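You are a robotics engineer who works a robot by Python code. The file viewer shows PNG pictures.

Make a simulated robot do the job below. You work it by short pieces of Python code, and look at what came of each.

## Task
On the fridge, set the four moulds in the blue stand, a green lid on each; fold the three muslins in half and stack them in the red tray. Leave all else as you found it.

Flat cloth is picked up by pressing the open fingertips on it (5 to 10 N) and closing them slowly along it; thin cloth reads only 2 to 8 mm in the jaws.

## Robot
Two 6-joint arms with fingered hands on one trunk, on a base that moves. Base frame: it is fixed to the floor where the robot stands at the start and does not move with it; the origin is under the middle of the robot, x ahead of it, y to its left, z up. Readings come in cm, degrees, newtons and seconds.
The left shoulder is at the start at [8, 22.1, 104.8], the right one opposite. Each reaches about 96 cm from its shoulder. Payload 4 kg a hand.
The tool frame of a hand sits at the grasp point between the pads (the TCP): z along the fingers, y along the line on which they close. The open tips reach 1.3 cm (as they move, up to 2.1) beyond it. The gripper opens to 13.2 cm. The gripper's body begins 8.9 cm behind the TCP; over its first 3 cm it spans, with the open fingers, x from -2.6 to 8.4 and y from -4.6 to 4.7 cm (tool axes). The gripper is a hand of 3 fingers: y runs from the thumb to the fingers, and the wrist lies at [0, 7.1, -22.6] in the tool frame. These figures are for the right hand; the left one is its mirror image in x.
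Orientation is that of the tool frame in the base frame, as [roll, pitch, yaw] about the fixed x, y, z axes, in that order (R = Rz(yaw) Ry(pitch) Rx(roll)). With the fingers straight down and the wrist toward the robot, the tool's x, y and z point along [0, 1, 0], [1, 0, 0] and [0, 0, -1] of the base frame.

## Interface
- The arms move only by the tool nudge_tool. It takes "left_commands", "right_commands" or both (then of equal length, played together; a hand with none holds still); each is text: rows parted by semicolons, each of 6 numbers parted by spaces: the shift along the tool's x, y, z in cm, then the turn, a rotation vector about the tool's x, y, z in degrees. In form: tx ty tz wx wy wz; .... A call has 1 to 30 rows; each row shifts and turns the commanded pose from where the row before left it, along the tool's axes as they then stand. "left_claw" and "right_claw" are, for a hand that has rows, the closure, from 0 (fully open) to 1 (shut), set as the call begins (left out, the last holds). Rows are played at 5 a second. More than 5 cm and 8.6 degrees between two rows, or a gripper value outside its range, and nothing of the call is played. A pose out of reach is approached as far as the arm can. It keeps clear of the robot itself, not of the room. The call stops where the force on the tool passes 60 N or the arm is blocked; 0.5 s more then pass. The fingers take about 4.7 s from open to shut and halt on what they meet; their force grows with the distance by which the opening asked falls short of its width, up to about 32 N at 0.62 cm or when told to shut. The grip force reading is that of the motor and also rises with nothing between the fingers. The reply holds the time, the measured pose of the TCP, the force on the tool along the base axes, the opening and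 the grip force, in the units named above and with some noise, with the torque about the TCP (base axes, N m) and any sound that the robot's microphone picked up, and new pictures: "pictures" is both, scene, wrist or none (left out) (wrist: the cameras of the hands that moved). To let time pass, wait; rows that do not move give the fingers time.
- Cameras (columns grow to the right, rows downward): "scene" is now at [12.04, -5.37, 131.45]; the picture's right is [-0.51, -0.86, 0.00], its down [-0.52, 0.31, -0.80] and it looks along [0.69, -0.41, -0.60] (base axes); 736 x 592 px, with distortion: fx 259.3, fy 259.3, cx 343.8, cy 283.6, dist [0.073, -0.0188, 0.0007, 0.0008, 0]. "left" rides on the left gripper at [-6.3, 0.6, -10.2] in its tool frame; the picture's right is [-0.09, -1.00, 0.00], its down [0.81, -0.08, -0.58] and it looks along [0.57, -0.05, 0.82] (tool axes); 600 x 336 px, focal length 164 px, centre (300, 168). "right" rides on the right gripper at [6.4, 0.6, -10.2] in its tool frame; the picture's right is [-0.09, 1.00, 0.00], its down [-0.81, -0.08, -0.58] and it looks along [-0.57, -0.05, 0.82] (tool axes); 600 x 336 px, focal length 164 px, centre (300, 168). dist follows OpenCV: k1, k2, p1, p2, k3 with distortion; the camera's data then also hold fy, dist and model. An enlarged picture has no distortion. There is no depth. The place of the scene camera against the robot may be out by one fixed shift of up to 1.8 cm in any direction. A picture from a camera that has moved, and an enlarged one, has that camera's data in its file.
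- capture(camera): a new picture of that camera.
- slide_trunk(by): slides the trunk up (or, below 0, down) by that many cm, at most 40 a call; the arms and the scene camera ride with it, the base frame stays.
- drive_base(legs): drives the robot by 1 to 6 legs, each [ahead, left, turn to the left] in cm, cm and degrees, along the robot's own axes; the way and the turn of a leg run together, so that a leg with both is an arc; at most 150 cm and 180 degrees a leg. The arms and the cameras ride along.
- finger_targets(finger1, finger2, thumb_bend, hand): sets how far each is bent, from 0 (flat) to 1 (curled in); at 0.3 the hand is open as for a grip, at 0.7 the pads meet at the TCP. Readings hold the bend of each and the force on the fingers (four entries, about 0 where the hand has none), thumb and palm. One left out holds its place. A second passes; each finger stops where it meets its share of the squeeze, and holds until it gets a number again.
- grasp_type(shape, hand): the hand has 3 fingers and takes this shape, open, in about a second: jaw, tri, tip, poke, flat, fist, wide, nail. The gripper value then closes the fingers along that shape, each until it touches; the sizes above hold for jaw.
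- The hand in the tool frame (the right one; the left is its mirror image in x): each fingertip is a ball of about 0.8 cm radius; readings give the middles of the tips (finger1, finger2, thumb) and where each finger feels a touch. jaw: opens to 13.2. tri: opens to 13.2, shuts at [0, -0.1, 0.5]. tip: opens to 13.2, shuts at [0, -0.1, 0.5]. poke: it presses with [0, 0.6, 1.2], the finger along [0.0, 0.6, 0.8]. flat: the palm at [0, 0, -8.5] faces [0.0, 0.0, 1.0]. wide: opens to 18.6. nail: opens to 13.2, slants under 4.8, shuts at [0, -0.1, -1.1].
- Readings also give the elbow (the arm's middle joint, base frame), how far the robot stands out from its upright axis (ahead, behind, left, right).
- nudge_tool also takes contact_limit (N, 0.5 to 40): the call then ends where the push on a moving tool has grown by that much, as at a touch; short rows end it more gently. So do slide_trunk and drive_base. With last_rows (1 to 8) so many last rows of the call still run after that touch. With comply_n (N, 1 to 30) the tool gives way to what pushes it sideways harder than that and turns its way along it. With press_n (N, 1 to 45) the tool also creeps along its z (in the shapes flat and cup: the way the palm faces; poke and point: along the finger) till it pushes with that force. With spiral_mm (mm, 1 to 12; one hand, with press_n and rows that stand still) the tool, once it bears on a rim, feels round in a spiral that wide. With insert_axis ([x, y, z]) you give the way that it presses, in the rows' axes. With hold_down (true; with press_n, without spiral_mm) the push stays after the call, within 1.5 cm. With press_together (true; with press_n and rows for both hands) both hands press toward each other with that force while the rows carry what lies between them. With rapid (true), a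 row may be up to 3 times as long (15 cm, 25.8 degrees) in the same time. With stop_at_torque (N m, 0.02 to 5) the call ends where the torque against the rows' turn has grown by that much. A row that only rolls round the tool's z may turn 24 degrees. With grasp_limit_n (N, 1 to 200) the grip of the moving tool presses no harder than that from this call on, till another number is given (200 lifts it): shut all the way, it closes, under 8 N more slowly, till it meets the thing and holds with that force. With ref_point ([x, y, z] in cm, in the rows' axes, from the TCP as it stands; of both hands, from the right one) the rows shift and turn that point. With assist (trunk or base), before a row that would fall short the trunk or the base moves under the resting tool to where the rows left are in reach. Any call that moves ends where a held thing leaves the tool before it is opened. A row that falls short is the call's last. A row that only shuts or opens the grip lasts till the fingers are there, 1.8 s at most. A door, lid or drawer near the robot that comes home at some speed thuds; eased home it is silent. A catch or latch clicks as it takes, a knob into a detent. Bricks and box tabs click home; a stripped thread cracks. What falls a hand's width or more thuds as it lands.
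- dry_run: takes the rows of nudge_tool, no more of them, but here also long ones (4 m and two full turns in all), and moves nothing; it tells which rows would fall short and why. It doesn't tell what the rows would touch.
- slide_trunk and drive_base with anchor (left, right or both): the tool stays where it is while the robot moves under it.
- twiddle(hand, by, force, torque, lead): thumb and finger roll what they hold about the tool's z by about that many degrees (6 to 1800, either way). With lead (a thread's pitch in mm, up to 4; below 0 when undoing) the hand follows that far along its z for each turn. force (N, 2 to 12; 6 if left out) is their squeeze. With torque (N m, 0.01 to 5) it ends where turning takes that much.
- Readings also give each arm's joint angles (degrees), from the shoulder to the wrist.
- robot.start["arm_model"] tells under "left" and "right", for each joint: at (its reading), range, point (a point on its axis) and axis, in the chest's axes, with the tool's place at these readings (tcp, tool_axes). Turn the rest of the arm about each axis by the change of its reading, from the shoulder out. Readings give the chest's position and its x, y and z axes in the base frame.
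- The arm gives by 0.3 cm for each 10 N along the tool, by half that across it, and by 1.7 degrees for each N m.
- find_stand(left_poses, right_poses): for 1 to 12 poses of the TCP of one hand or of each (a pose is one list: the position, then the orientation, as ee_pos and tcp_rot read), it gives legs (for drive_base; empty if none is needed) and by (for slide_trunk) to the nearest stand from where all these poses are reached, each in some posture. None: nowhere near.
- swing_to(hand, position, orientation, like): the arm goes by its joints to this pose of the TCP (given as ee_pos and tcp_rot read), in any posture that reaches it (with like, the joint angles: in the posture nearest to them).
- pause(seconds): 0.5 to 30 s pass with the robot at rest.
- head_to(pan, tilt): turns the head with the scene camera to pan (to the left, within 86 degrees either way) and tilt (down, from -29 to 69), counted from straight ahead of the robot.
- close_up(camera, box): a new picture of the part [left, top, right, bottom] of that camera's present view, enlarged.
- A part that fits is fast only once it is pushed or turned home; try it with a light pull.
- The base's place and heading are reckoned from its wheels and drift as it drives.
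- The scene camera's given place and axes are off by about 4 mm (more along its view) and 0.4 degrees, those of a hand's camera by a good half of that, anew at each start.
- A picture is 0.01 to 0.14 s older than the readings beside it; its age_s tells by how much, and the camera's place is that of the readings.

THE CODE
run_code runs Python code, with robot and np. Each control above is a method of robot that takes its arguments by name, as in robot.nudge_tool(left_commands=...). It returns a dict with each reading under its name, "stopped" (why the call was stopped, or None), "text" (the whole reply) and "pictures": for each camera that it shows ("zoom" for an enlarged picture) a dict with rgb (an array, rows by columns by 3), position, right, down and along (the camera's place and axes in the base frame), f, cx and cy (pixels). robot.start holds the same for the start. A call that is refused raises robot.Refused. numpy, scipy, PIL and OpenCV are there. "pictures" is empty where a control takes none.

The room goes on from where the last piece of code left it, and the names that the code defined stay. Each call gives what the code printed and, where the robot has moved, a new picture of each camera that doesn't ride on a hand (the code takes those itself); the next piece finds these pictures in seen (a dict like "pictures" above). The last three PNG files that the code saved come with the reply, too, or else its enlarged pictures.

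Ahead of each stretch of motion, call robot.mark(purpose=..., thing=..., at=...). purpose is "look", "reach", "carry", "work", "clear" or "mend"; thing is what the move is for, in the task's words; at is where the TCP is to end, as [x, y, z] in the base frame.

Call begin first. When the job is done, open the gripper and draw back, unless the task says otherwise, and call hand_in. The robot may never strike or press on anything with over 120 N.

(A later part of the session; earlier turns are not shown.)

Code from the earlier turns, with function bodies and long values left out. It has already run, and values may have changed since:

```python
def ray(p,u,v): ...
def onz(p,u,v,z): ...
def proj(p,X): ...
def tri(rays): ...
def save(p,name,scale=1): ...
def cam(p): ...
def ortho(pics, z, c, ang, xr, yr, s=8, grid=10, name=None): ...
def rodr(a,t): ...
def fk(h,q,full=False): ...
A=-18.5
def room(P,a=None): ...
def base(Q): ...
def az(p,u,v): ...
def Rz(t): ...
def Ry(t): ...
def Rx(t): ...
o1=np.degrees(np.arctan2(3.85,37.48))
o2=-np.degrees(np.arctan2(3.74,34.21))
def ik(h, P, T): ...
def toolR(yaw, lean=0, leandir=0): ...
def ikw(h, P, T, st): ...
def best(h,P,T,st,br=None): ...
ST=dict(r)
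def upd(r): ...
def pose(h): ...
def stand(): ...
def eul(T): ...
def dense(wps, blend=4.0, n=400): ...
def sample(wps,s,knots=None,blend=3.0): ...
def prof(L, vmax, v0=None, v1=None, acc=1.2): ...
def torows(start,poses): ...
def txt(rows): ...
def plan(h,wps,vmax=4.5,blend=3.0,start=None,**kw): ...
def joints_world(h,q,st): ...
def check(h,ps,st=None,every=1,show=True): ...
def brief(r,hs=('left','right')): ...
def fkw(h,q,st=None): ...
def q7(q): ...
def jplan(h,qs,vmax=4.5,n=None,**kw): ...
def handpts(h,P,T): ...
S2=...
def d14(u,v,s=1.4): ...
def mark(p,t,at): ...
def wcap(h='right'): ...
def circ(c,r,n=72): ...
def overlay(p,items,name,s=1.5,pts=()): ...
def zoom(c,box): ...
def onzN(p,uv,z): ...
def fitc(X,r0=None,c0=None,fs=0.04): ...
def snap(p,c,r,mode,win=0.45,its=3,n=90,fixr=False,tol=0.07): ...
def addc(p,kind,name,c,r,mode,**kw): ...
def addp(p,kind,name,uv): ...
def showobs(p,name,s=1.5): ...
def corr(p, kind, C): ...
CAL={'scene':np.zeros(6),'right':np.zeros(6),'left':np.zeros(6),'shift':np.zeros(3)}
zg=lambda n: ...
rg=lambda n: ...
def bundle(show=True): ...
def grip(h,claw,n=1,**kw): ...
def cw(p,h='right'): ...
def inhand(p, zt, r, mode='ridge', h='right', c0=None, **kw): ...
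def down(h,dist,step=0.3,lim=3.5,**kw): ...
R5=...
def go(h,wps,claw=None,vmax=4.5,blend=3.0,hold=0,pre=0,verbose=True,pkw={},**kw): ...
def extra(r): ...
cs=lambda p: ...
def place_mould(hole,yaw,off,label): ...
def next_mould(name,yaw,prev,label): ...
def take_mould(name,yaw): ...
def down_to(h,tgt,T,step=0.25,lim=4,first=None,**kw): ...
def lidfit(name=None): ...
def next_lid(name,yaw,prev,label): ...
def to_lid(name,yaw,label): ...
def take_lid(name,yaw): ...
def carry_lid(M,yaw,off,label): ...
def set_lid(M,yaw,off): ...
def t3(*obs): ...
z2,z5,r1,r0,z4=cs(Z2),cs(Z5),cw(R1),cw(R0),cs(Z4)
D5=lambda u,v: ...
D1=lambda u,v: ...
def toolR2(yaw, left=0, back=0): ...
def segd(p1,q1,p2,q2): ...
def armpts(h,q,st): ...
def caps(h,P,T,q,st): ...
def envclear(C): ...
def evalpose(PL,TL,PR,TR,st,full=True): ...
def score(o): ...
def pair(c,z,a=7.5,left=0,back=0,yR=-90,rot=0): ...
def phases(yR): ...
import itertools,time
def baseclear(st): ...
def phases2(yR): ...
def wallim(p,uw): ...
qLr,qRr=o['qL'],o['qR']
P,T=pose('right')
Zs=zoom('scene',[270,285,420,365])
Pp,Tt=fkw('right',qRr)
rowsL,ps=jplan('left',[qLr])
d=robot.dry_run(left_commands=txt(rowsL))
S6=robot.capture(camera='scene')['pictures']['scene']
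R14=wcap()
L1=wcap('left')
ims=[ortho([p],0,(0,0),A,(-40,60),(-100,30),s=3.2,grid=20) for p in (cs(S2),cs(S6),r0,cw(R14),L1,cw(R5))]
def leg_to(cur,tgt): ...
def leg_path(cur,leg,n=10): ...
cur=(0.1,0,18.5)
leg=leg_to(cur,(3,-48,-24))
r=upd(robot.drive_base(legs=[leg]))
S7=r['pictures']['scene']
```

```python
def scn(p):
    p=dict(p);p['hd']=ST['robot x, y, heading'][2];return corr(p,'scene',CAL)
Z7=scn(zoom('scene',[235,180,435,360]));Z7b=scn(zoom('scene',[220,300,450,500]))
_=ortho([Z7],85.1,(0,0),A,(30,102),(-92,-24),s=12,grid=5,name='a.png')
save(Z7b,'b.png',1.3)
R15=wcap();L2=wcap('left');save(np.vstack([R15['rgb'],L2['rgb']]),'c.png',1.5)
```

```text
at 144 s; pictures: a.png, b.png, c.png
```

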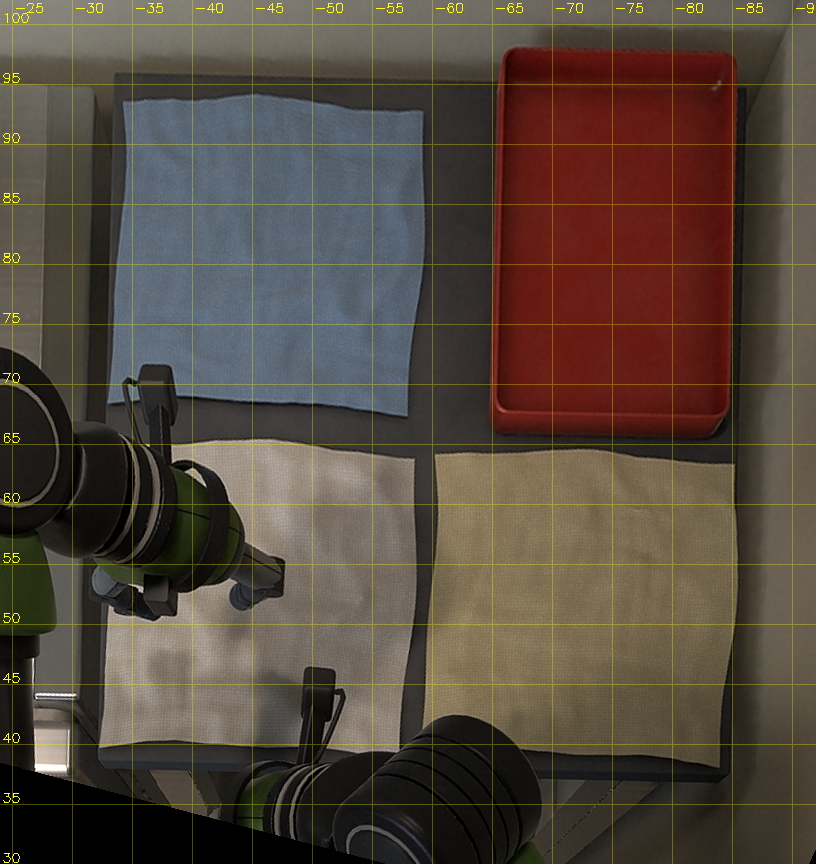

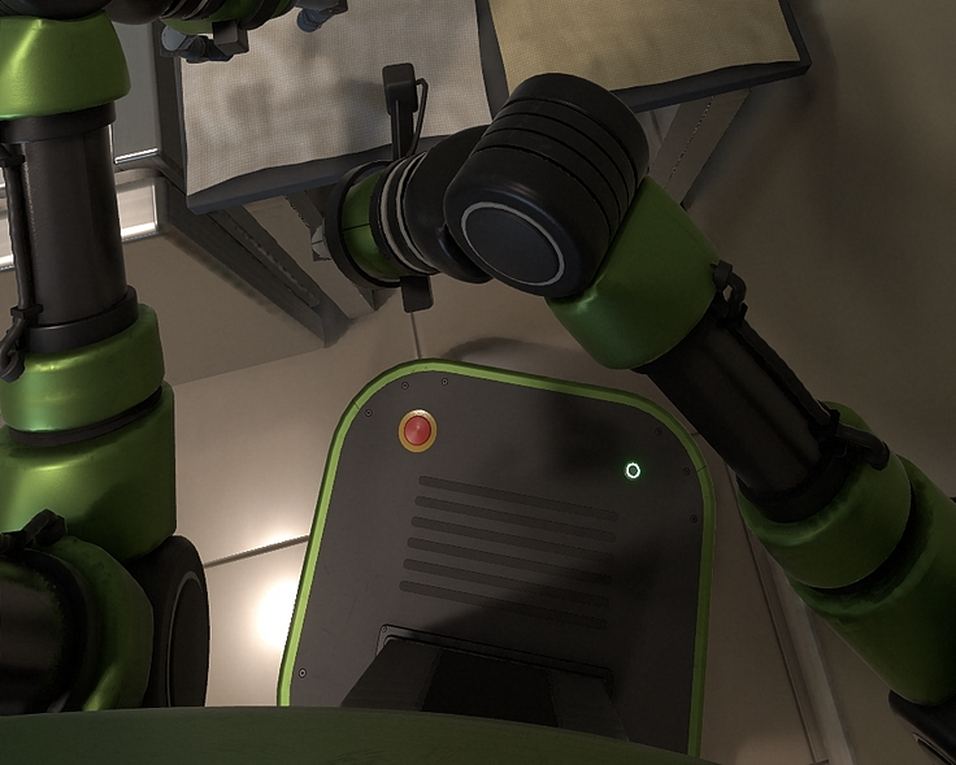

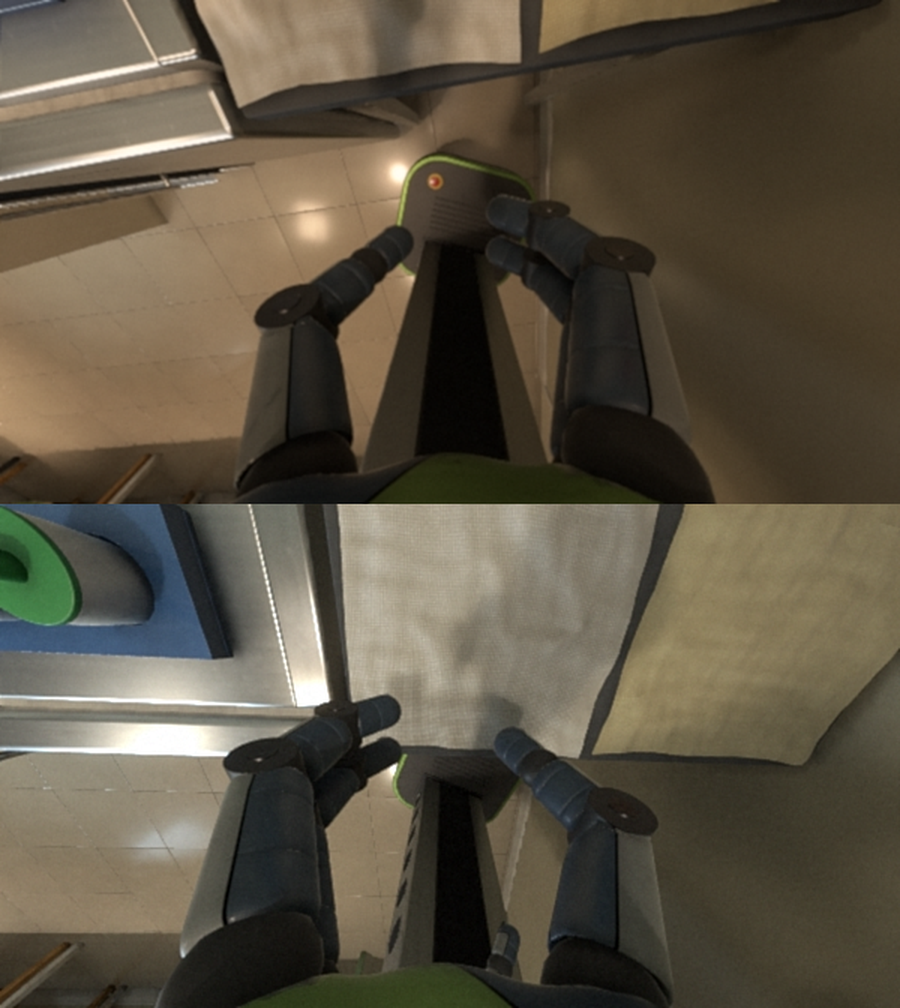

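```python
Z7c=scn(zoom('scene',[262,345,332,400]));Z7d=scn(zoom('scene',[360,310,430,365]))
D3=lambda u,v:d14(u,v,1.3)
for nm,uv in {'legL foot a':(345,315),'legL foot b':(375,309),'fridge door foot':(326,346),'legR low':(676,205)}.items(): print(nm,room(onz(Z7b,*D3(*uv),0)))
q=cw(R15)
for nm,uv in {'legL':(415,123),'legR':(530,102),'fridge':(395,135)}.items(): print(nm,room(onz(q,*d14(*uv,1.5),0)))
print('base outline',[room(onz(Z7b,*D3(*uv),25)).round(1).tolist() for uv in [(430,358),(385,372),(345,410),(665,398),(712,470)]],room(np.array(ST['robot x, y, heading'])))
Zr=zoom('right',[230,30,400,140]);save(Zr,'c.png',1.5);save(Z7c,'a.png');save(Z7d,'b.png')
```

```text
legL foot a [ 42.03 -33.56   0.  ]
legL foot b [ 41.72 -38.18   0.  ]
fridge door foot [ 38.37 -29.97   0.  ]
legR low [ 45.08 -88.2    0.  ]
legL [ 41.88 -36.45   0.  ]
legR [ 41.46 -81.82   0.  ]
fridge [ 39.02 -27.42   0.  ]
base outline [[29.9, -45.9, 25.0], [29.7, -40.0, 25.0], [26.7, -34.2, 25.0], [17.8, -73.5, 25.0], [8.6, -76.5, 25.0]] [  3.12 -48.56 -42.9 ]
at 144 s; pictures: c.png, a.png, b.png
```

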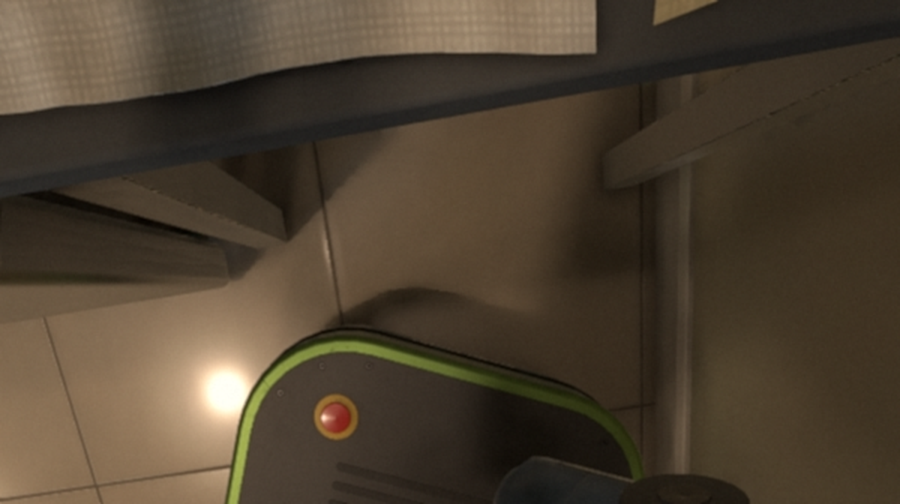

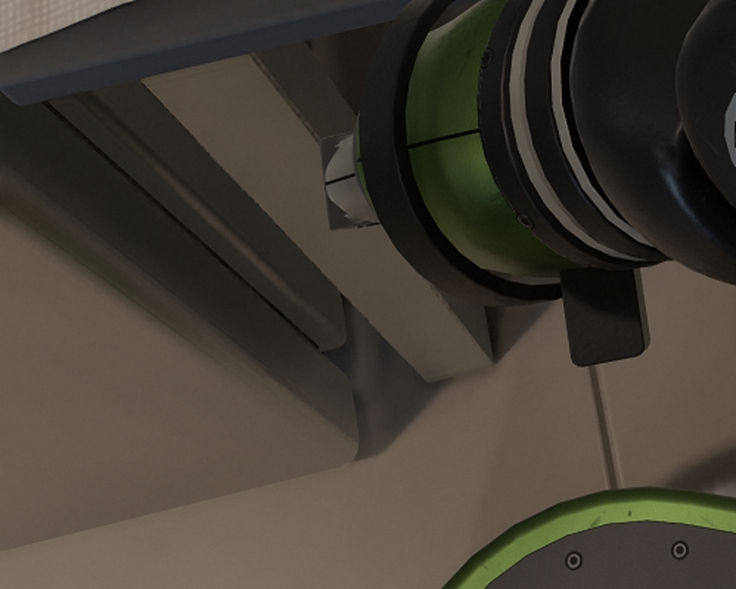

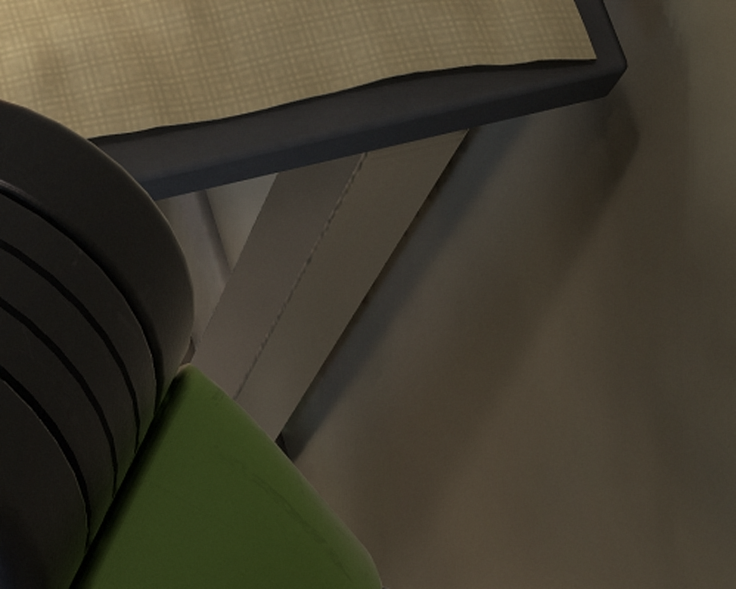

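```python
def baseclear2(st):
    cs_=[Rz(st[2])[:2,:2]@np.array(c)+np.array(st[:2]) for c in [(11.5,11.5),(11.5,-11.5),(-17,-11.5),(-17,11.5)]]
    out=99
    for i in range(4):
        for t in np.linspace(0,1,12):
            p=cs_[i]+(cs_[(i+1)%4]-cs_[i])*t
            out=min(out,p[1]+86-12.3,np.hypot(max(36.6-p[0],0),max(-29.9-p[1],0))-12.3,np.hypot(max(41.7-p[0],0),max(-38.3-p[1],0))-12.3,np.hypot(max(41.2-p[0],0),max(p[1]+79,0))-12.3)
    S=Rz(st[2])[:2,:2]@np.array([7.8,-22.1])+np.array(st[:2]);return min(out,S[1]+87.7-11)
def pair(c,z,left=0,back=0,rot=0,af=7.0,an=9.0):
    C=np.array([c[0],c[1],z]);e=Rz(rot)@np.array([1.,0,0])
    return C+e*af,Rz(rot)@toolR2(90,left,back),C-e*an,Rz(rot)@toolR2(-90,left,back)
CL={'blue':(80.5,-46.1),'white':(51.9,-45.6),'yellow':(51.5,-72.2)};TC=(80.2,-74.2)
tr={'trayU':[pair((TC[0],-78.5),99.3,left=l,back=b) for l in (15,25) for b in (5,14)],'trayE':[pair((TC[0],-70.5),88.3,left=l,back=b) for l in (8,15) for b in (0,8)]}
ph={'blue':{'P':[pair(CL['blue'],86.4,rot=-2.5)],**tr},
 'white':{'P':[pair(CL['white'],86.4,rot=-2.5)],'U':[pair((56,-47),99.3,left=l,back=b) for l in (0,10) for b in (5,12)],**tr},
 'yellow':{'P':[pair(CL['yellow'],86.4,rot=-2.5)],'U':[pair((56,-72),99.3,left=l,back=b) for l in (0,15) for b in (5,14)],**tr}}
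res=[]
for u0,v0,hd in itertools.product(np.arange(11,16.1,0.5),(-49.5,-50,-50.5,-51,-51.5),(-15,-20,-24.4,-30,-35)):
    bc=baseclear2((u0,v0,hd))
    if bc<2.3: continue
    tab={}
    for cl,pp in ph.items():
        tab[cl]=max((round(float(min(max(score(evalpose(*p,(u0,v0,hd,tz),False)) for p in v) for v in pp.values())),1),tz) for tz in range(134,150,1))
    res.append((min(v[0] for v in tab.values()),u0,v0,hd,bc,tab))
res.sort(key=lambda x:-x[0])
for x in res[:10]: print(np.round(x[:5],1),x[5])
```

```text
Traceback (most recent call last):
  File "code53", line 28, in evalpose
    mL,qL,DL=best('left',PL,TL,st,-1);mR,qR,DR=best('right',PR,TR,st,-1)
             ~~~~^^^^^^^^^^^^^^^^^^^^
  File "code9", line 39, in best
    s=ikw(h,P,T,st)
  File "code9", line 37, in ikw
    Rb=Rz(st[2]);return ik(h,Rb.T@(np.array(P,float)-np.array([st[0],st[1],st[3]])),Rb.T@T)
                        ~~^^^^^^^^^^^^^^^^^^^^^^^^^^^^^^^^^^^^^^^^^^^^^^^^^^^^^^^^^^^^^^^^^
  File "code9", line 16, in ik
    if D>L1+L2 or D<10: return []
         ~~^~~
TypeError: unsupported operand type(s) for +: 'dict' and 'dict'
at 144 s; pictures: none, as the robot has not moved
```

```python
LP1,LP2=L1,L2
L1=np.hypot(3.85,37.48);L2=np.hypot(3.74,34.21);print(o1,o2)
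res=[]
for u0,v0,hd in itertools.product(np.arange(11,16.1,0.5),(-49.5,-50,-50.5,-51,-51.5),(-15,-20,-24.4,-30,-35)):
    bc=baseclear2((u0,v0,hd))
    if bc<2.3: continue
    tab={}
    for cl,pp in ph.items():
        tab[cl]=max((round(float(min(max(score(evalpose(*p,(u0,v0,hd,tz),False)) for p in v) for v in pp.values())),1),tz) for tz in range(134,150,1))
    res.append((min(v[0] for v in tab.values()),u0,v0,hd,bc,tab))
res.sort(key=lambda x:-x[0])
for x in res[:12]: print(np.round(x[:5],1),x[5])
```

```text
5.864935019829351 -6.239069755047558
[  2.5  13.5 -51.  -24.4   2.4] {'blue': (2.5, 139), 'white': (4.5, 144), 'yellow': (2.6, 145)}
[  2.2  13.  -50.5 -24.4   2.7] {'blue': (2.2, 138), 'white': (4.4, 143), 'yellow': (2.3, 145)}
[  2.2  13.  -51.  -24.4   2.4] {'blue': (2.2, 138), 'white': (4.5, 143), 'yellow': (2.6, 145)}
[  2.   12.5 -50.5 -24.4   2.9] {'blue': (2.1, 138), 'white': (4.1, 142), 'yellow': (2.0, 144)}
[  2.   12.5 -51.  -24.4   2.4] {'blue': (2.0, 137), 'white': (4.2, 142), 'yellow': (2.2, 144)}
[  2.   13.  -50.  -24.4   2.4] {'blue': (2.4, 139), 'white': (4.0, 143), 'yellow': (2.0, 145)}
[  1.9  14.  -51.  -30.    2.4] {'blue': (1.9, 136), 'white': (5.7, 146), 'yellow': (4.2, 148)}
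[  1.8  12.  -50.5 -24.4   2.9] {'blue': (2.0, 137), 'white': (3.9, 141), 'yellow': (1.8, 144)}
[  1.8  12.  -51.  -24.4   2.4] {'blue': (1.8, 136), 'white': (4.1, 142), 'yellow': (2.1, 144)}
[  1.8  12.5 -50.  -24.4   2.9] {'blue': (2.3, 138), 'white': (4.1, 142), 'yellow': (1.8, 144)}
[  1.7  11.5 -51.  -24.4   2.4] {'blue': (1.7, 136), 'white': (4.1, 141), 'yellow': (1.8, 143)}
[  1.7  12.5 -49.5 -24.4   2.7] {'blue': (2.3, 138), 'white': (3.8, 142), 'yellow': (1.7, 144)}
at 144 s; pictures: none, as the robot has not moved
```

```python
def rstand():
    c=room(np.array(ST['chest position']));return (c[0],c[1],ST['robot x, y, heading'][2]-A,c[2])
b=room(np.array(ST['robot x, y, heading']));cur=(b[0],b[1],ST['robot x, y, heading'][2]-A)
leg=leg_to(cur,(13,-50.5,cur[2]));print(leg)
mark('reach','white muslin (drive in to the board)',base([55,-39,99.5]))
r=upd(robot.drive_base(legs=[leg]));brief(r);extra(r);print(rstand(),r['robot x, y, heading'])
S8=scn(r['pictures']['scene'])
uv=proj(S8,base([[98,-30,86],[98,-88,88],[37,-30,85],[37,-88,85]]));BOX=[uv[:,0].min()-3,uv[:,1].min()-3,uv[:,0].max()+3,uv[:,1].max()+3];print(BOX)
Z8=scn(zoom('scene',BOX))
_=ortho([Z8],85.1,(0,0),A,(30,102),(-92,-24),s=12,grid=5,name='a.png')
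R16=wcap();LP3=wcap('left');save(np.vstack([R16['rgb'],LP3['rgb']]),'c.png',1.5)
ims=[ortho([p],85.1,(0,0),A,(34,74),(-88,-28),s=10,grid=5) for p in (cw(R16),LP3)];save(np.vstack(ims),'b.png')
```

```text
[9.799710710695035, 2.314625494503919, 0.0]
t 145.8 stopped None {}
left [39.05, -59.88, 99.42] [-179.8, 10.1, 157.2] F [1.8, -0.5, 0.6] w 4.58 gf 0.1 ff [0.0, 0.0, 0.0, 0.0, 0.0, 0.1] q [16.3, -18.1, 0.0, 137.4, 40.5, -102.4, 105.2]
right [20.76, -61.78, 99.51] [180.0, -10.4, -23.0] F [0.0, 0.1, 0.2] w 3.82 gf 0.0 ff [0.0, 0.1, 0.1, 0.0, 0.0, 0.0] q [-57.1, -10.7, 0.0, 131.5, 25.3, -87.6, 130.1]
(np.float64(12.845623013956875), np.float64(-50.52496976132991), -24.4, np.float64(144.99)) [-4.25, -51.72, -42.9]
[np.float64(232.1016160417537), np.float64(198.40695631890986), np.float64(438.3542041491271), np.float64(399.2348577512281)]
at 146 s; pictures: scene, a.png, c.png, b.png
```

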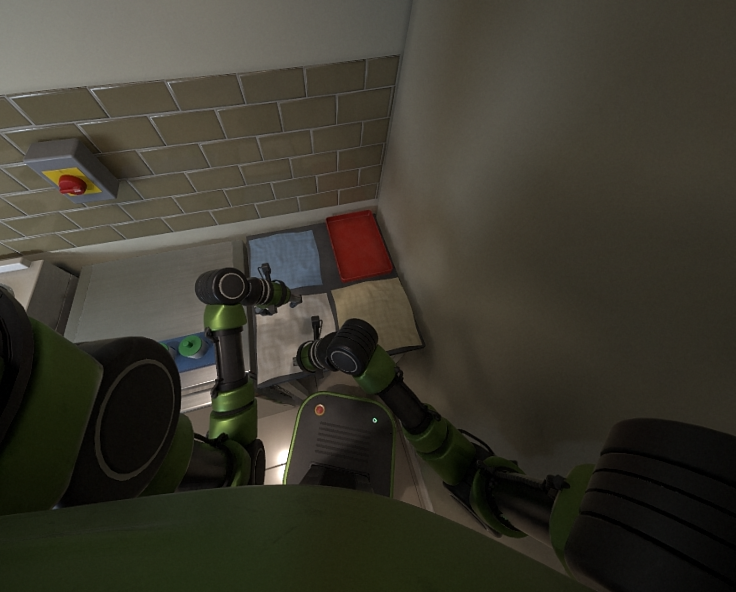

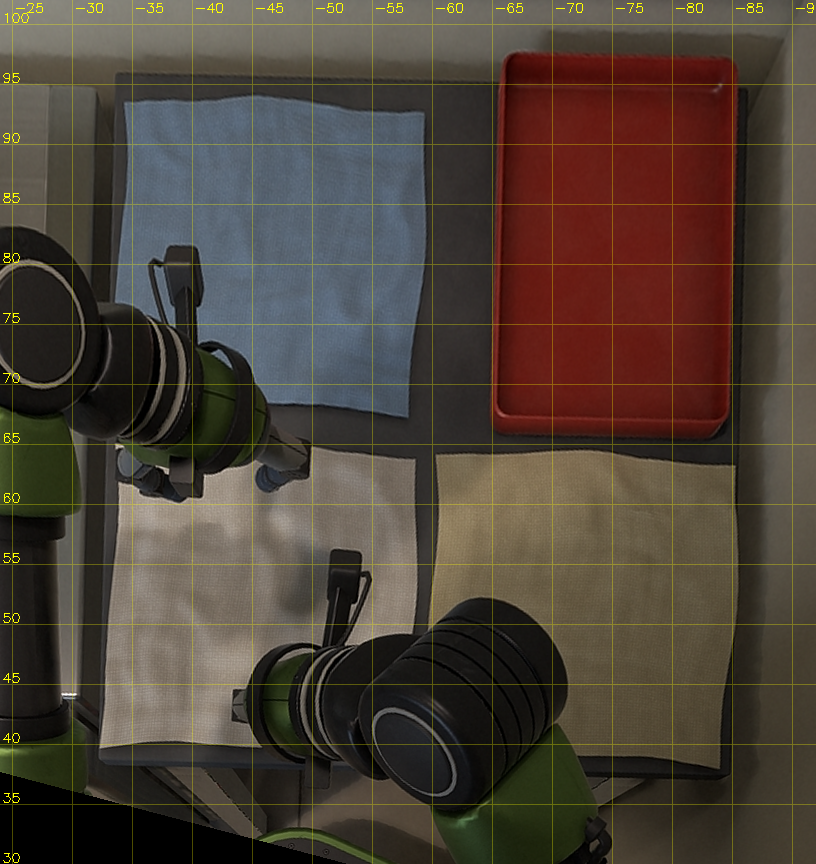

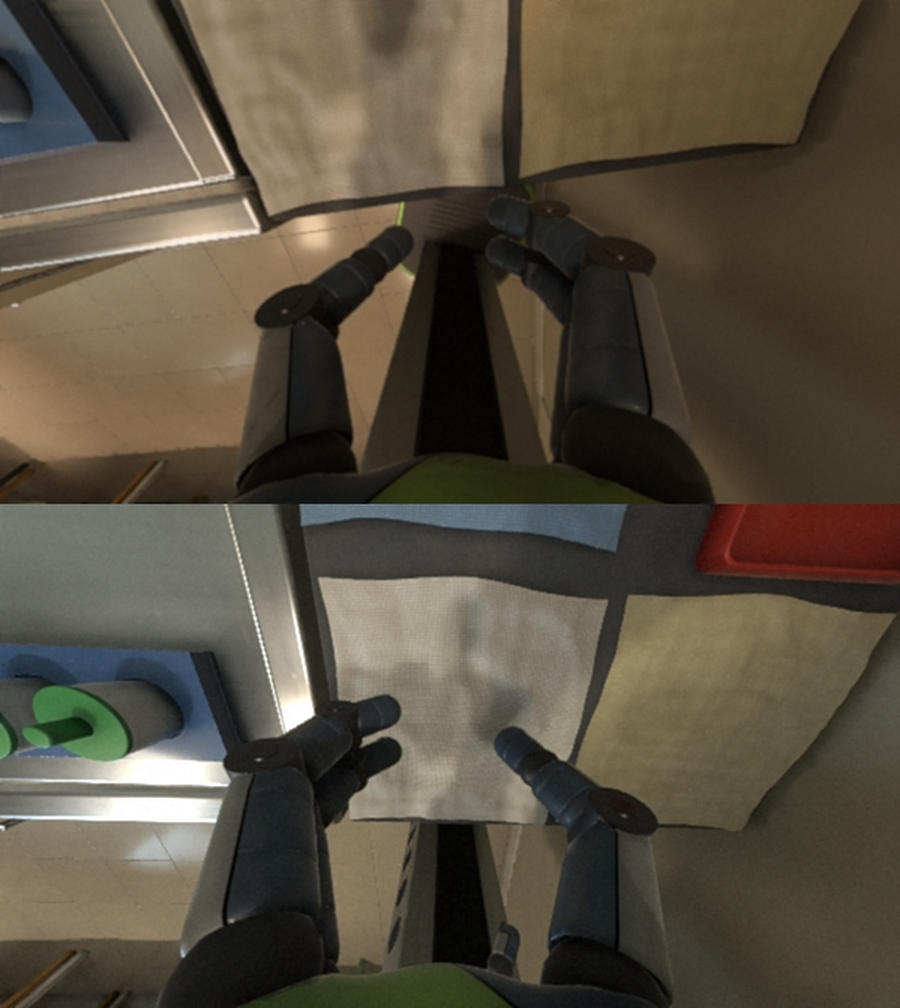

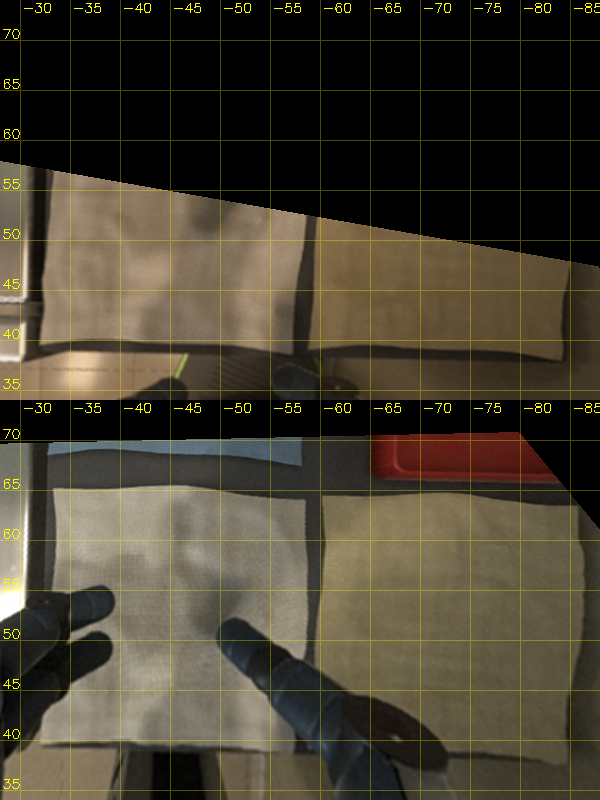

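```python
RB=Rz(A)
def rpose(h): P,T=pose(h);return RB.T@P,RB.T@T
def plan2(wps,vmax=3.0,blend=2.5,start=None,**kw):
    # wps: list of (PL,TL,PR,TR) in room axes
    s0=start or (*rpose('left'),*rpose('right'))
    wl=[(s0[0],s0[1])]+[(np.array(w[0],float),w[1]) for w in wps];wr=[(s0[2],s0[3])]+[(np.array(w[2],float),w[3]) for w in wps]
    k=np.r_[0,np.cumsum(np.maximum(np.diff(dense(wl)[2]),np.diff(dense(wr)[2])))]
    s=prof(k[-1],vmax,**kw);pl=sample(wl,s,k,blend);pr=sample(wr,s,k,blend)
    return torows(wl[0],pl),torows(wr[0],pr),[(*a,*b) for a,b in zip(pl,pr)]
def envclear(C):
    out=99
    for a,b,r in C:
        for t in (0,.25,.5,.75,1):
            p=a+(b-a)*t
            out=min(out,p[1]+87.7-r,97.6-p[0]-r)
            dz=max(p[2]-85,0);du=max(37.5-p[0],0);out=min(out,np.hypot(dz,du)-r+(1.0 if r<2.7 else 0))
            d=np.array([max(48-p[0],p[0]-58,0),max(-21-p[1],p[1]-16,0),max(p[2]-94.4,0)]);out=min(out,np.linalg.norm(d)-r)
    return out
def check2(ps,st=None,show=0):
    st=st or rstand();os_=[evalpose(*p,st) for p in ps]
    if show:
        for i,(p,o) in enumerate(zip(ps,os_)):
            if i%show==0 or i==len(ps)-1: print(i,p[0].round(1),p[2].round(1),'m %.0f D %.1f self %.1f env %.1f'%(o['m'],o['D'],o['self'],o['env']))
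    s=dict(m=min(o['m'] for o in os_),D=max(o['D'] for o in os_),self=min(o['self'] for o in os_),env=min(o['env'] for o in os_))
    print('rows',len(ps),{k:round(float(v),1) for k,v in s.items()});return s
def go2(wps,claw=None,pre=0,hold=0,vmax=3.0,blend=2.5,pkw={},dry=True,**kw):
    a,b,ps=plan2(wps,vmax,blend,**pkw);s=check2(ps)
    assert s['m']>1 and s['D']<71.5 and s['env']>0.3 and s['self']>0.3,s
    z=lambda n:np.zeros((n,6));a=np.vstack([z(pre),a,z(hold)]);b=np.vstack([z(pre),b,z(hold)]);assert len(a)<=30,len(a)
    if dry:
        d=robot.dry_run(left_commands=txt(a),right_commands=txt(b))
        assert 'every row is in reach' in d['text'] and 'short' not in d['text'],d['text']
    c={} if claw is None else dict(left_claw=claw,right_claw=claw)
    r=upd(robot.nudge_tool(left_commands=txt(a),right_commands=txt(b),**c,**kw));brief2(r);return r
def brief2(r):
    print('t',r['t'],'stopped',r['stopped'])
    for h in ('left','right'): print(h,rpose(h)[0].round(2),'F',r[h+'_ft_force'],'w',r[h+'_grip_width'],'gf',r[h+'_grip_force'],'ff',r[h+'_finger forces'],'tips',r[h+'_fingertips'])
    extra(r)
CL['white']=(51.85,-45.35);TC=(80.1,-74.3);TROT=-1.0
pin=pair(CL['white'],87.2,rot=-2.8)
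a,b,ps=plan2([pair(CL['white'],91,rot=-2.8,back=2),pin]);check2(ps,show=2)
d=robot.dry_run(left_commands=txt(a),right_commands=txt(b));print(d['text'])
for tz in (145,143):
    st=(*rstand()[:3],tz)
    way=[pair((53,-45.5),93,rot=-2.8,back=3),pair((57,-48),99.5,rot=-2.5,back=10,left=5),pair((TC[0],-78.7),99.5,rot=TROT,back=12,left=20),pair((TC[0],-78.7),96,rot=TROT,back=10,left=20),pair((TC[0],-70.5),88.3,rot=TROT,back=6,left=14)]
    a,b,ps=plan2(way,start=pin);check2(ps,st,show=3 if tz==145 else 0)
```

```text
0 [ 56.3 -44.5  98.7] [ 39.6 -51.4  98.8] m 11 D 37.7 self 6.4 env 6.5
2 [ 57.4 -45.   95.4] [ 41.  -48.6  95.5] m 15 D 42.6 self 4.4 env 7.8
4 [ 58.5 -45.5  91.7] [ 42.5 -45.7  91.7] m 18 D 48.0 self 2.4 env 7.8
6 [ 58.8 -45.7  87.9] [ 42.9 -44.9  87.9] m 21 D 51.7 self 2.4 env 6.1
7 [ 58.8 -45.7  87.2] [ 42.9 -44.9  87.2] m 22 D 52.2 self 2.6 env 5.4
rows 8 {'m': 11.4, 'D': 52.2, 'self': 2.1, 'env': 5.4}
every row is in reach
left fingertips at the last pose, as now bent (base frame): [[43.6, -59.6, 86.7], [41.3, -58.7, 86.7], [40.2, -65.0, 86.8]]
right fingertips at the last pose, as now bent (base frame): [[26.6, -59.2, 86.6], [24.4, -58.2, 86.6], [27.5, -53.7, 86.7]]
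0 [ 59.1 -45.7  88.3] [ 43.1 -44.9  88.3] m 21 D 51.5 self 2.3 env 6.5
3 [ 61.7 -46.9  95.7] [ 45.7 -46.1  95.7] m 16 D 47.1 self 0.7 env 7.8
6 [ 66.4 -51.5  99.5] [ 50.4 -50.9  99.5] m 20 D 46.0 self 1.5 env 7.8
9 [ 71.7 -58.4  99.5] [ 55.7 -57.9  99.5] m 16 D 48.2 self 2.2 env 7.8
12 [ 76.9 -65.3  99.5] [ 60.9 -64.9  99.5] m 13 D 54.4 self 2.2 env 7.8
15 [ 82.1 -72.2  99.5] [ 66.1 -71.9  99.5] m 13 D 61.0 self 2.1 env 7.8
18 [ 86.8 -78.4  98.6] [ 70.8 -78.1  98.6] m 16 D 67.7 self 2.1 env 4.2
21 [ 87.1 -74.7  92.2] [ 71.1 -74.4  92.2] m 25 D 70.2 self 2.4 env 3.2
24 [ 87.1 -70.6  88.3] [ 71.1 -70.3  88.3] m 28 D 71.2 self 2.6 env 2.8
rows 25 {'m': 12.7, 'D': 71.2, 'self': 0.5, 'env': 2.8}
rows 25 {'m': 9.9, 'D': 70.2, 'self': 0.1, 'env': 2.8}
at 146 s; pictures: scene
```

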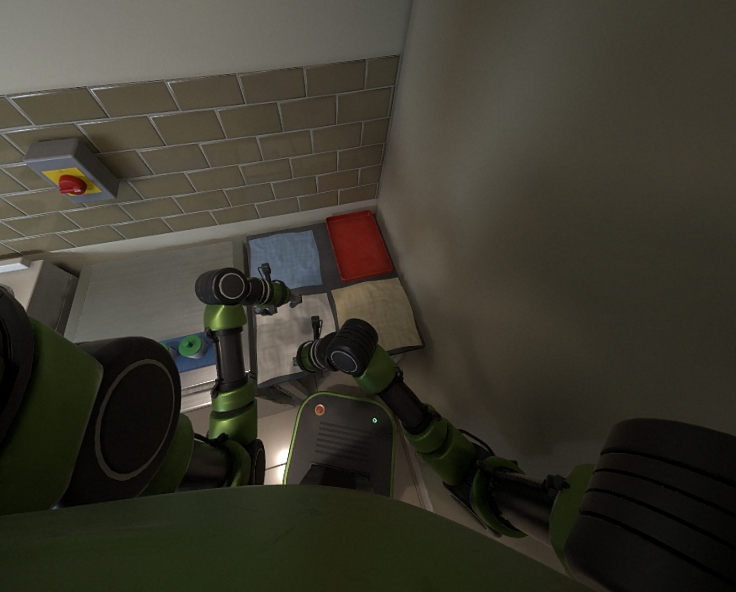

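```python
mark('reach','white muslin',base(pin[0]))
r=go2([pair(CL['white'],91,rot=-2.8,back=2),pair(CL['white'],87.0,rot=-2.8)],claw=0.63)
def still2(n,claw=None,**kw):
    c={} if claw is None else dict(left_claw=claw,right_claw=claw)
    r=upd(robot.nudge_tool(left_commands=txt(np.zeros((n,6))),right_commands=txt(np.zeros((n,6))),**c,**kw));brief2(r);return r
def wpics(name='w.png',s=1.5):
    global WL,WR
    WL=wcap('left');WR=wcap('right');save(np.vstack([WL['rgb'],WR['rgb']]),name,s)
mark('work','white muslin: pinch on the midline',base(pin[0]))
r=still2(5,press_n=7)
wpics()
```

```text
rows 8 {'m': 11.4, 'D': 52.4, 'self': 2.1, 'env': 5.2}
t 148.6 stopped None
left [ 58.89 -45.69  87.  ] F [1.3, -0.3, 0.6] w 4.83 gf 0.2 ff [0.0, 0.0, 0.1, 0.0, 0.0, 0.0] tips [[-1.19, 3.19, 0.5], [1.19, 3.18, 0.55], [0.05, -3.27, 0.43]]
right [ 43.01 -44.9   86.99] F [0.0, 0.4, 0.7] w 4.93 gf 0.1 ff [0.0, 0.1, 0.0, 0.0, 0.0, 0.1] tips [[1.25, 3.36, 0.54], [-1.22, 3.19, 0.54], [-0.03, -3.27, 0.41]]
t 149.9 stopped None
left [ 58.89 -45.75  86.46] F [3.6, 0.5, 8.9] w 4.9 gf 0.0 ff [0.0, 0.0, 0.0, 0.0, 0.0, 0.0] tips [[-1.26, 3.22, 0.47], [1.23, 3.26, 0.58], [0.05, -3.27, 0.43]]
right [ 43.03 -44.92  86.51] F [-1.0, -0.1, 9.5] w 4.85 gf 0.0 ff [0.1, 0.0, 0.1, 0.1, 0.0, 0.0] tips [[1.25, 3.36, 0.54], [-1.21, 3.32, 0.52], [-0.03, -3.27, 0.41]]
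EXTRA {'right_mean force': [-0.35, 0.1, 4.36]}
at 150 s; pictures: scene, w.png
```

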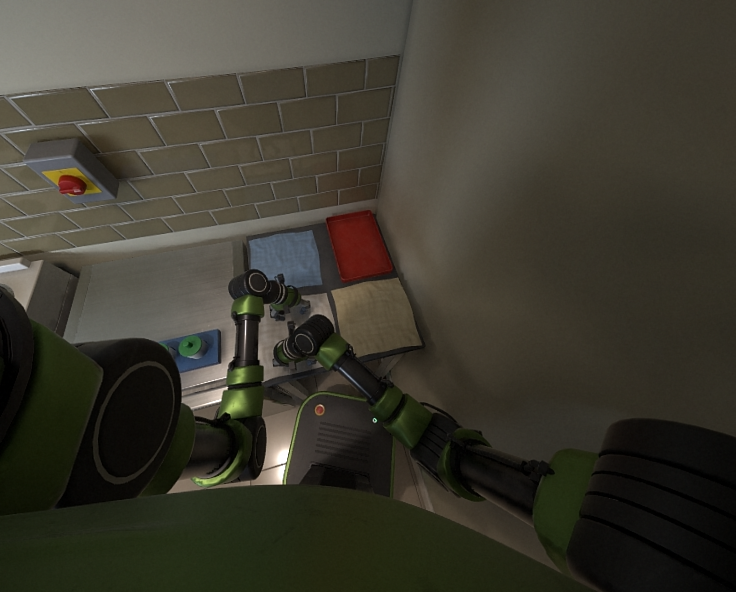

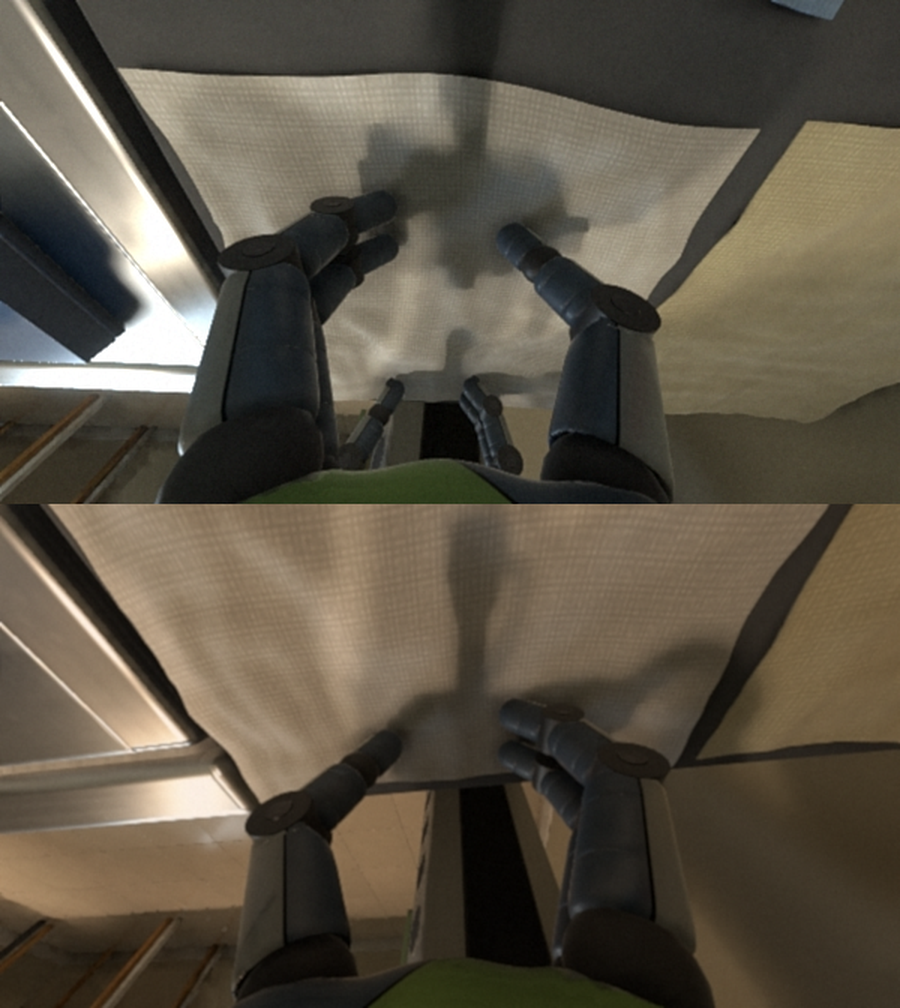

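```python
print(ST['left_wrist_torque'],ST['right_wrist_torque'])
r=still2(10,claw=1.0,press_n=7,grasp_limit_n=200)
print(ST['left_wrist_torque'],ST['right_wrist_torque'])
wpics()
Z=scn(zoom('scene',[245,270,365,390]));save(Z,'a.png')
```

```text
[0.08, 0.21, -0.03] [-0.08, 0.07, -0.01]
t 152.1 stopped stopped in row 1 (right hand): the held thing left the tool; the commanded pose is now the measured one
left [ 58.88 -45.72  86.54] F [0.6, 0.3, 3.2] w 2.32 gf 0.1 ff [0.0, 0.1, 0.1, 0.0, 0.0, 0.0] tips [[-1.19, 2.76, 0.45], [1.12, 1.1, 0.59], [-0.07, -2.36, 0.52]]
right [ 42.98 -44.88  86.49] F [-0.7, 0.8, 3.4] w 0.98 gf 0.0 ff [0.0, 0.0, 0.0, 0.0, 0.1, 0.1] tips [[1.25, 1.07, 0.47], [-1.15, 0.96, 0.45], [-0.07, -1.34, 0.34]]
[-0.03, 0.21, -0.05] [-0.01, -0.04, -0.01]
at 152 s; pictures: scene, w.png, a.png
```

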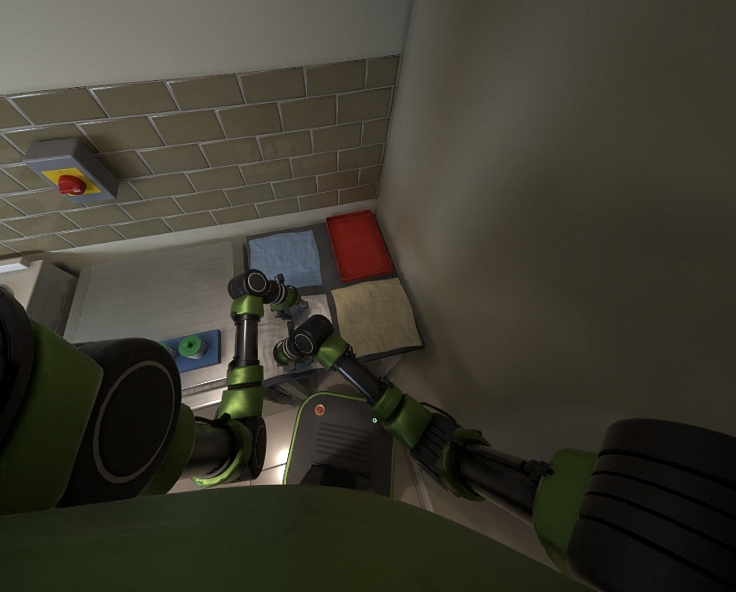

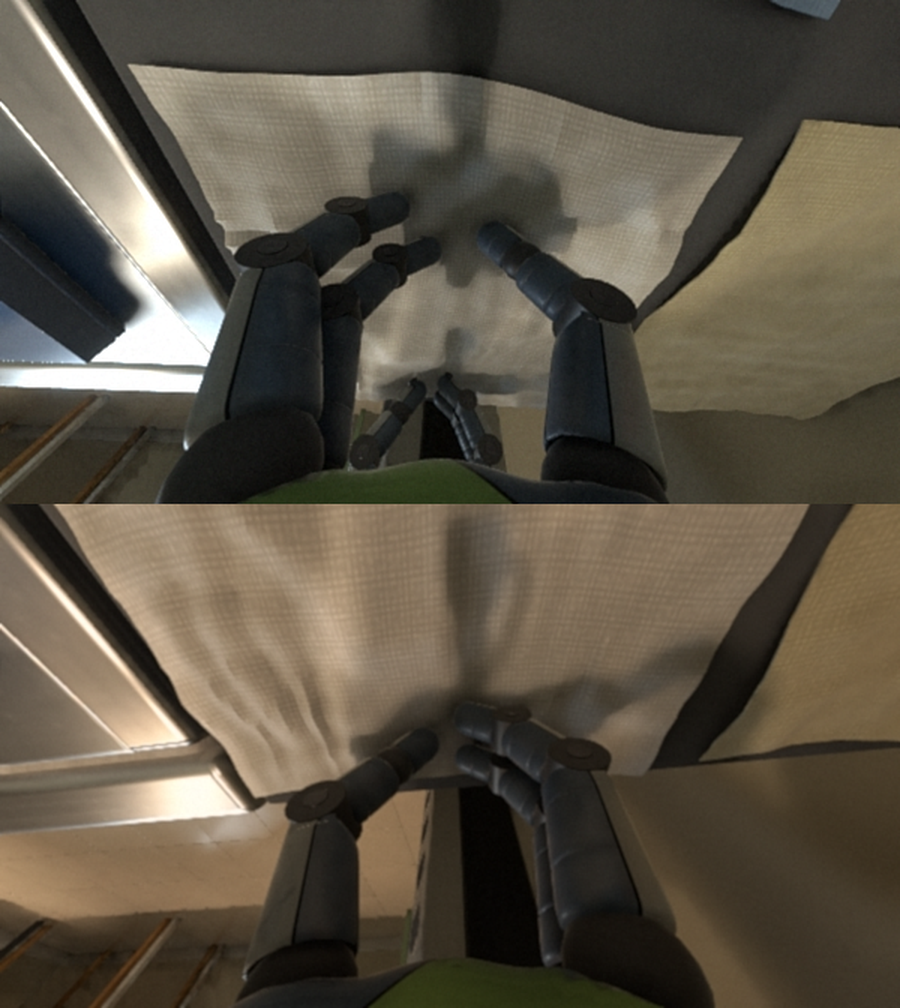

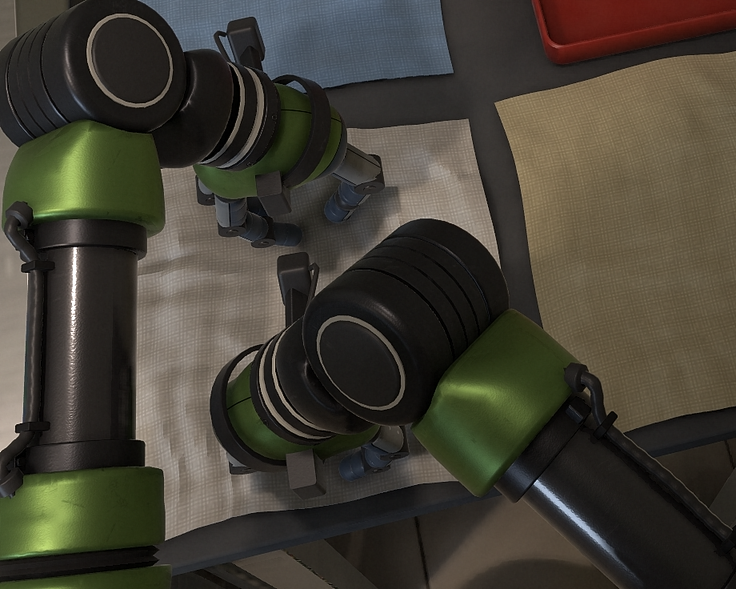

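```python
a=zoom('left',[200,100,400,212]);b=zoom('right',[200,100,400,212]);save(np.vstack([a['rgb'],b['rgb']]),'w.png',1.5)
print(r['text'])
```

```text
t: 152.1
left_ee_pos: [41.33, -62.04, 86.54]
left_tcp_rot: [-180.0, 0.2, 158.5]
left_ft_force: [0.6, 0.3, 3.2]
left_wrist_torque: [-0.03, 0.21, -0.05]
left_grip_width: 2.32
left_grip_force: 0.1
left_shape: jaw
left_bend: [0.59, 0.68, 0.62]
left_finger forces: [0.0, 0.1, 0.1, 0.0, 0.0, 0.0]
left_fingertips: [[-1.19, 2.76, 0.45], [1.12, 1.1, 0.59], [-0.07, -2.36, 0.52]]
left_joint angles: [14.8, -12.1, 0.0, 111.1, 39.7, -92.6, 100.6]
left_elbow: [13.4, -39.3, 107.5]
right_ee_pos: [26.52, -56.2, 86.49]
right_tcp_rot: [179.8, 0.1, -21.2]
right_ft_force: [-0.7, 0.8, 3.4]
right_wrist_torque: [-0.01, -0.04, -0.01]
right_grip_width: 0.98
right_grip_force: 0.0
right_shape: jaw
right_bend: [0.68, 0.69, 0.66]
right_finger forces: [0.0, 0.0, 0.0, 0.0, 0.1, 0.1]
right_fingertips: [[1.25, 1.07, 0.47], [-1.15, 0.96, 0.45], [-0.07, -1.34, 0.34]]
right_joint angles: [-59.3, 0.4, 0.0, 98.5, 31.8, -74.5, 125.8]
right_elbow: [-9.0, -72.5, 107.5]
left joints allow a turn about the tool's z of: [30.0, -60.0]
right joints allow a turn about the tool's z of: [40.0, -70.0]
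trunk travel left (down, up): [-70.2, 13.8]
robot x, y, heading: [-4.25, -51.71, -42.9]
stands out: [48.0, 29.0, 36.0, 32.0]
chest position: [-3.69, -52.05, 144.99]
chest axes: [[0.7338, -0.6793, -0.0009], [0.6793, 0.7338, -0.0005], [0.001, -0.0002, 1.0]]
head pan, tilt: [9.9, 62.1]
stopped in row 1 (right hand): the held thing left the tool; the commanded pose is now the measured one
at 152 s; pictures: w.png
```

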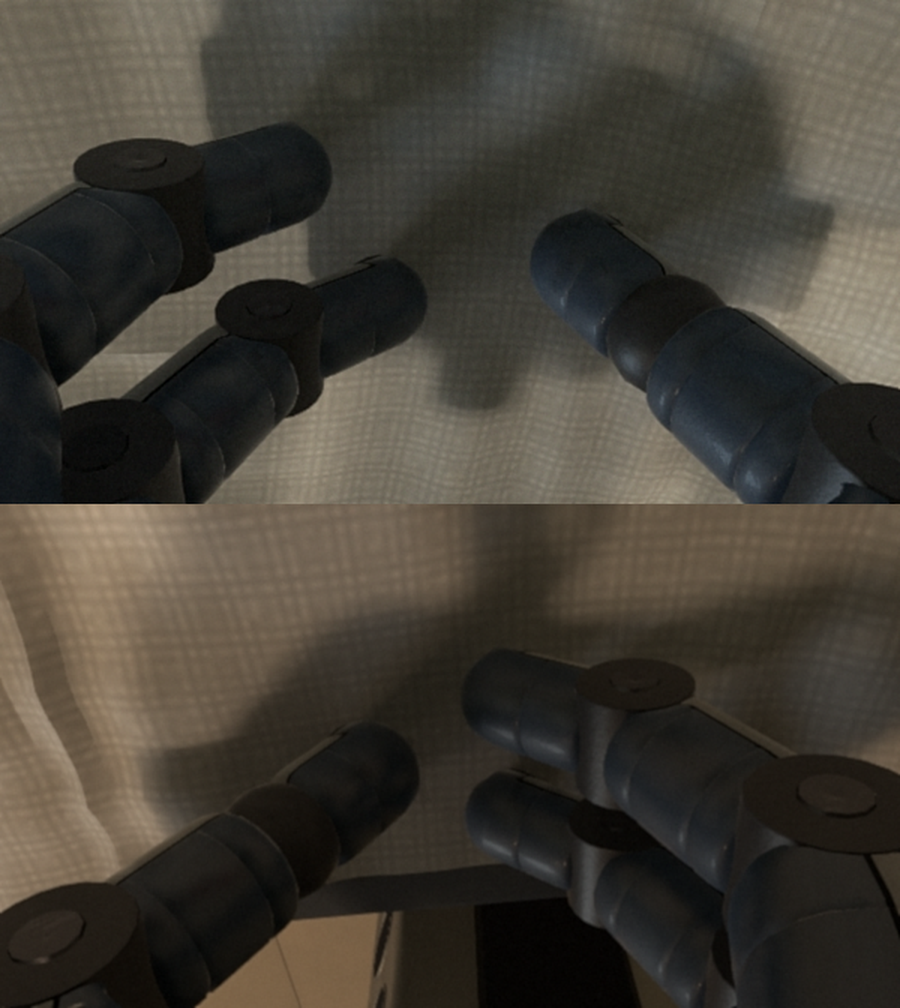

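```python
ims=[ortho([p],85.1,(0,0),A,(35,69),(-64,-28),s=14,grid=5) for p in (LP3,WL,cw(WR),Z)]
save(np.vstack([np.hstack(ims[:2]),np.hstack(ims[2:])]),'a.png')
a=zoom('left',[220,220,380,310]);save(a,'b.png',1.6)
```

```text
at 152 s; pictures: a.png, b.png
```

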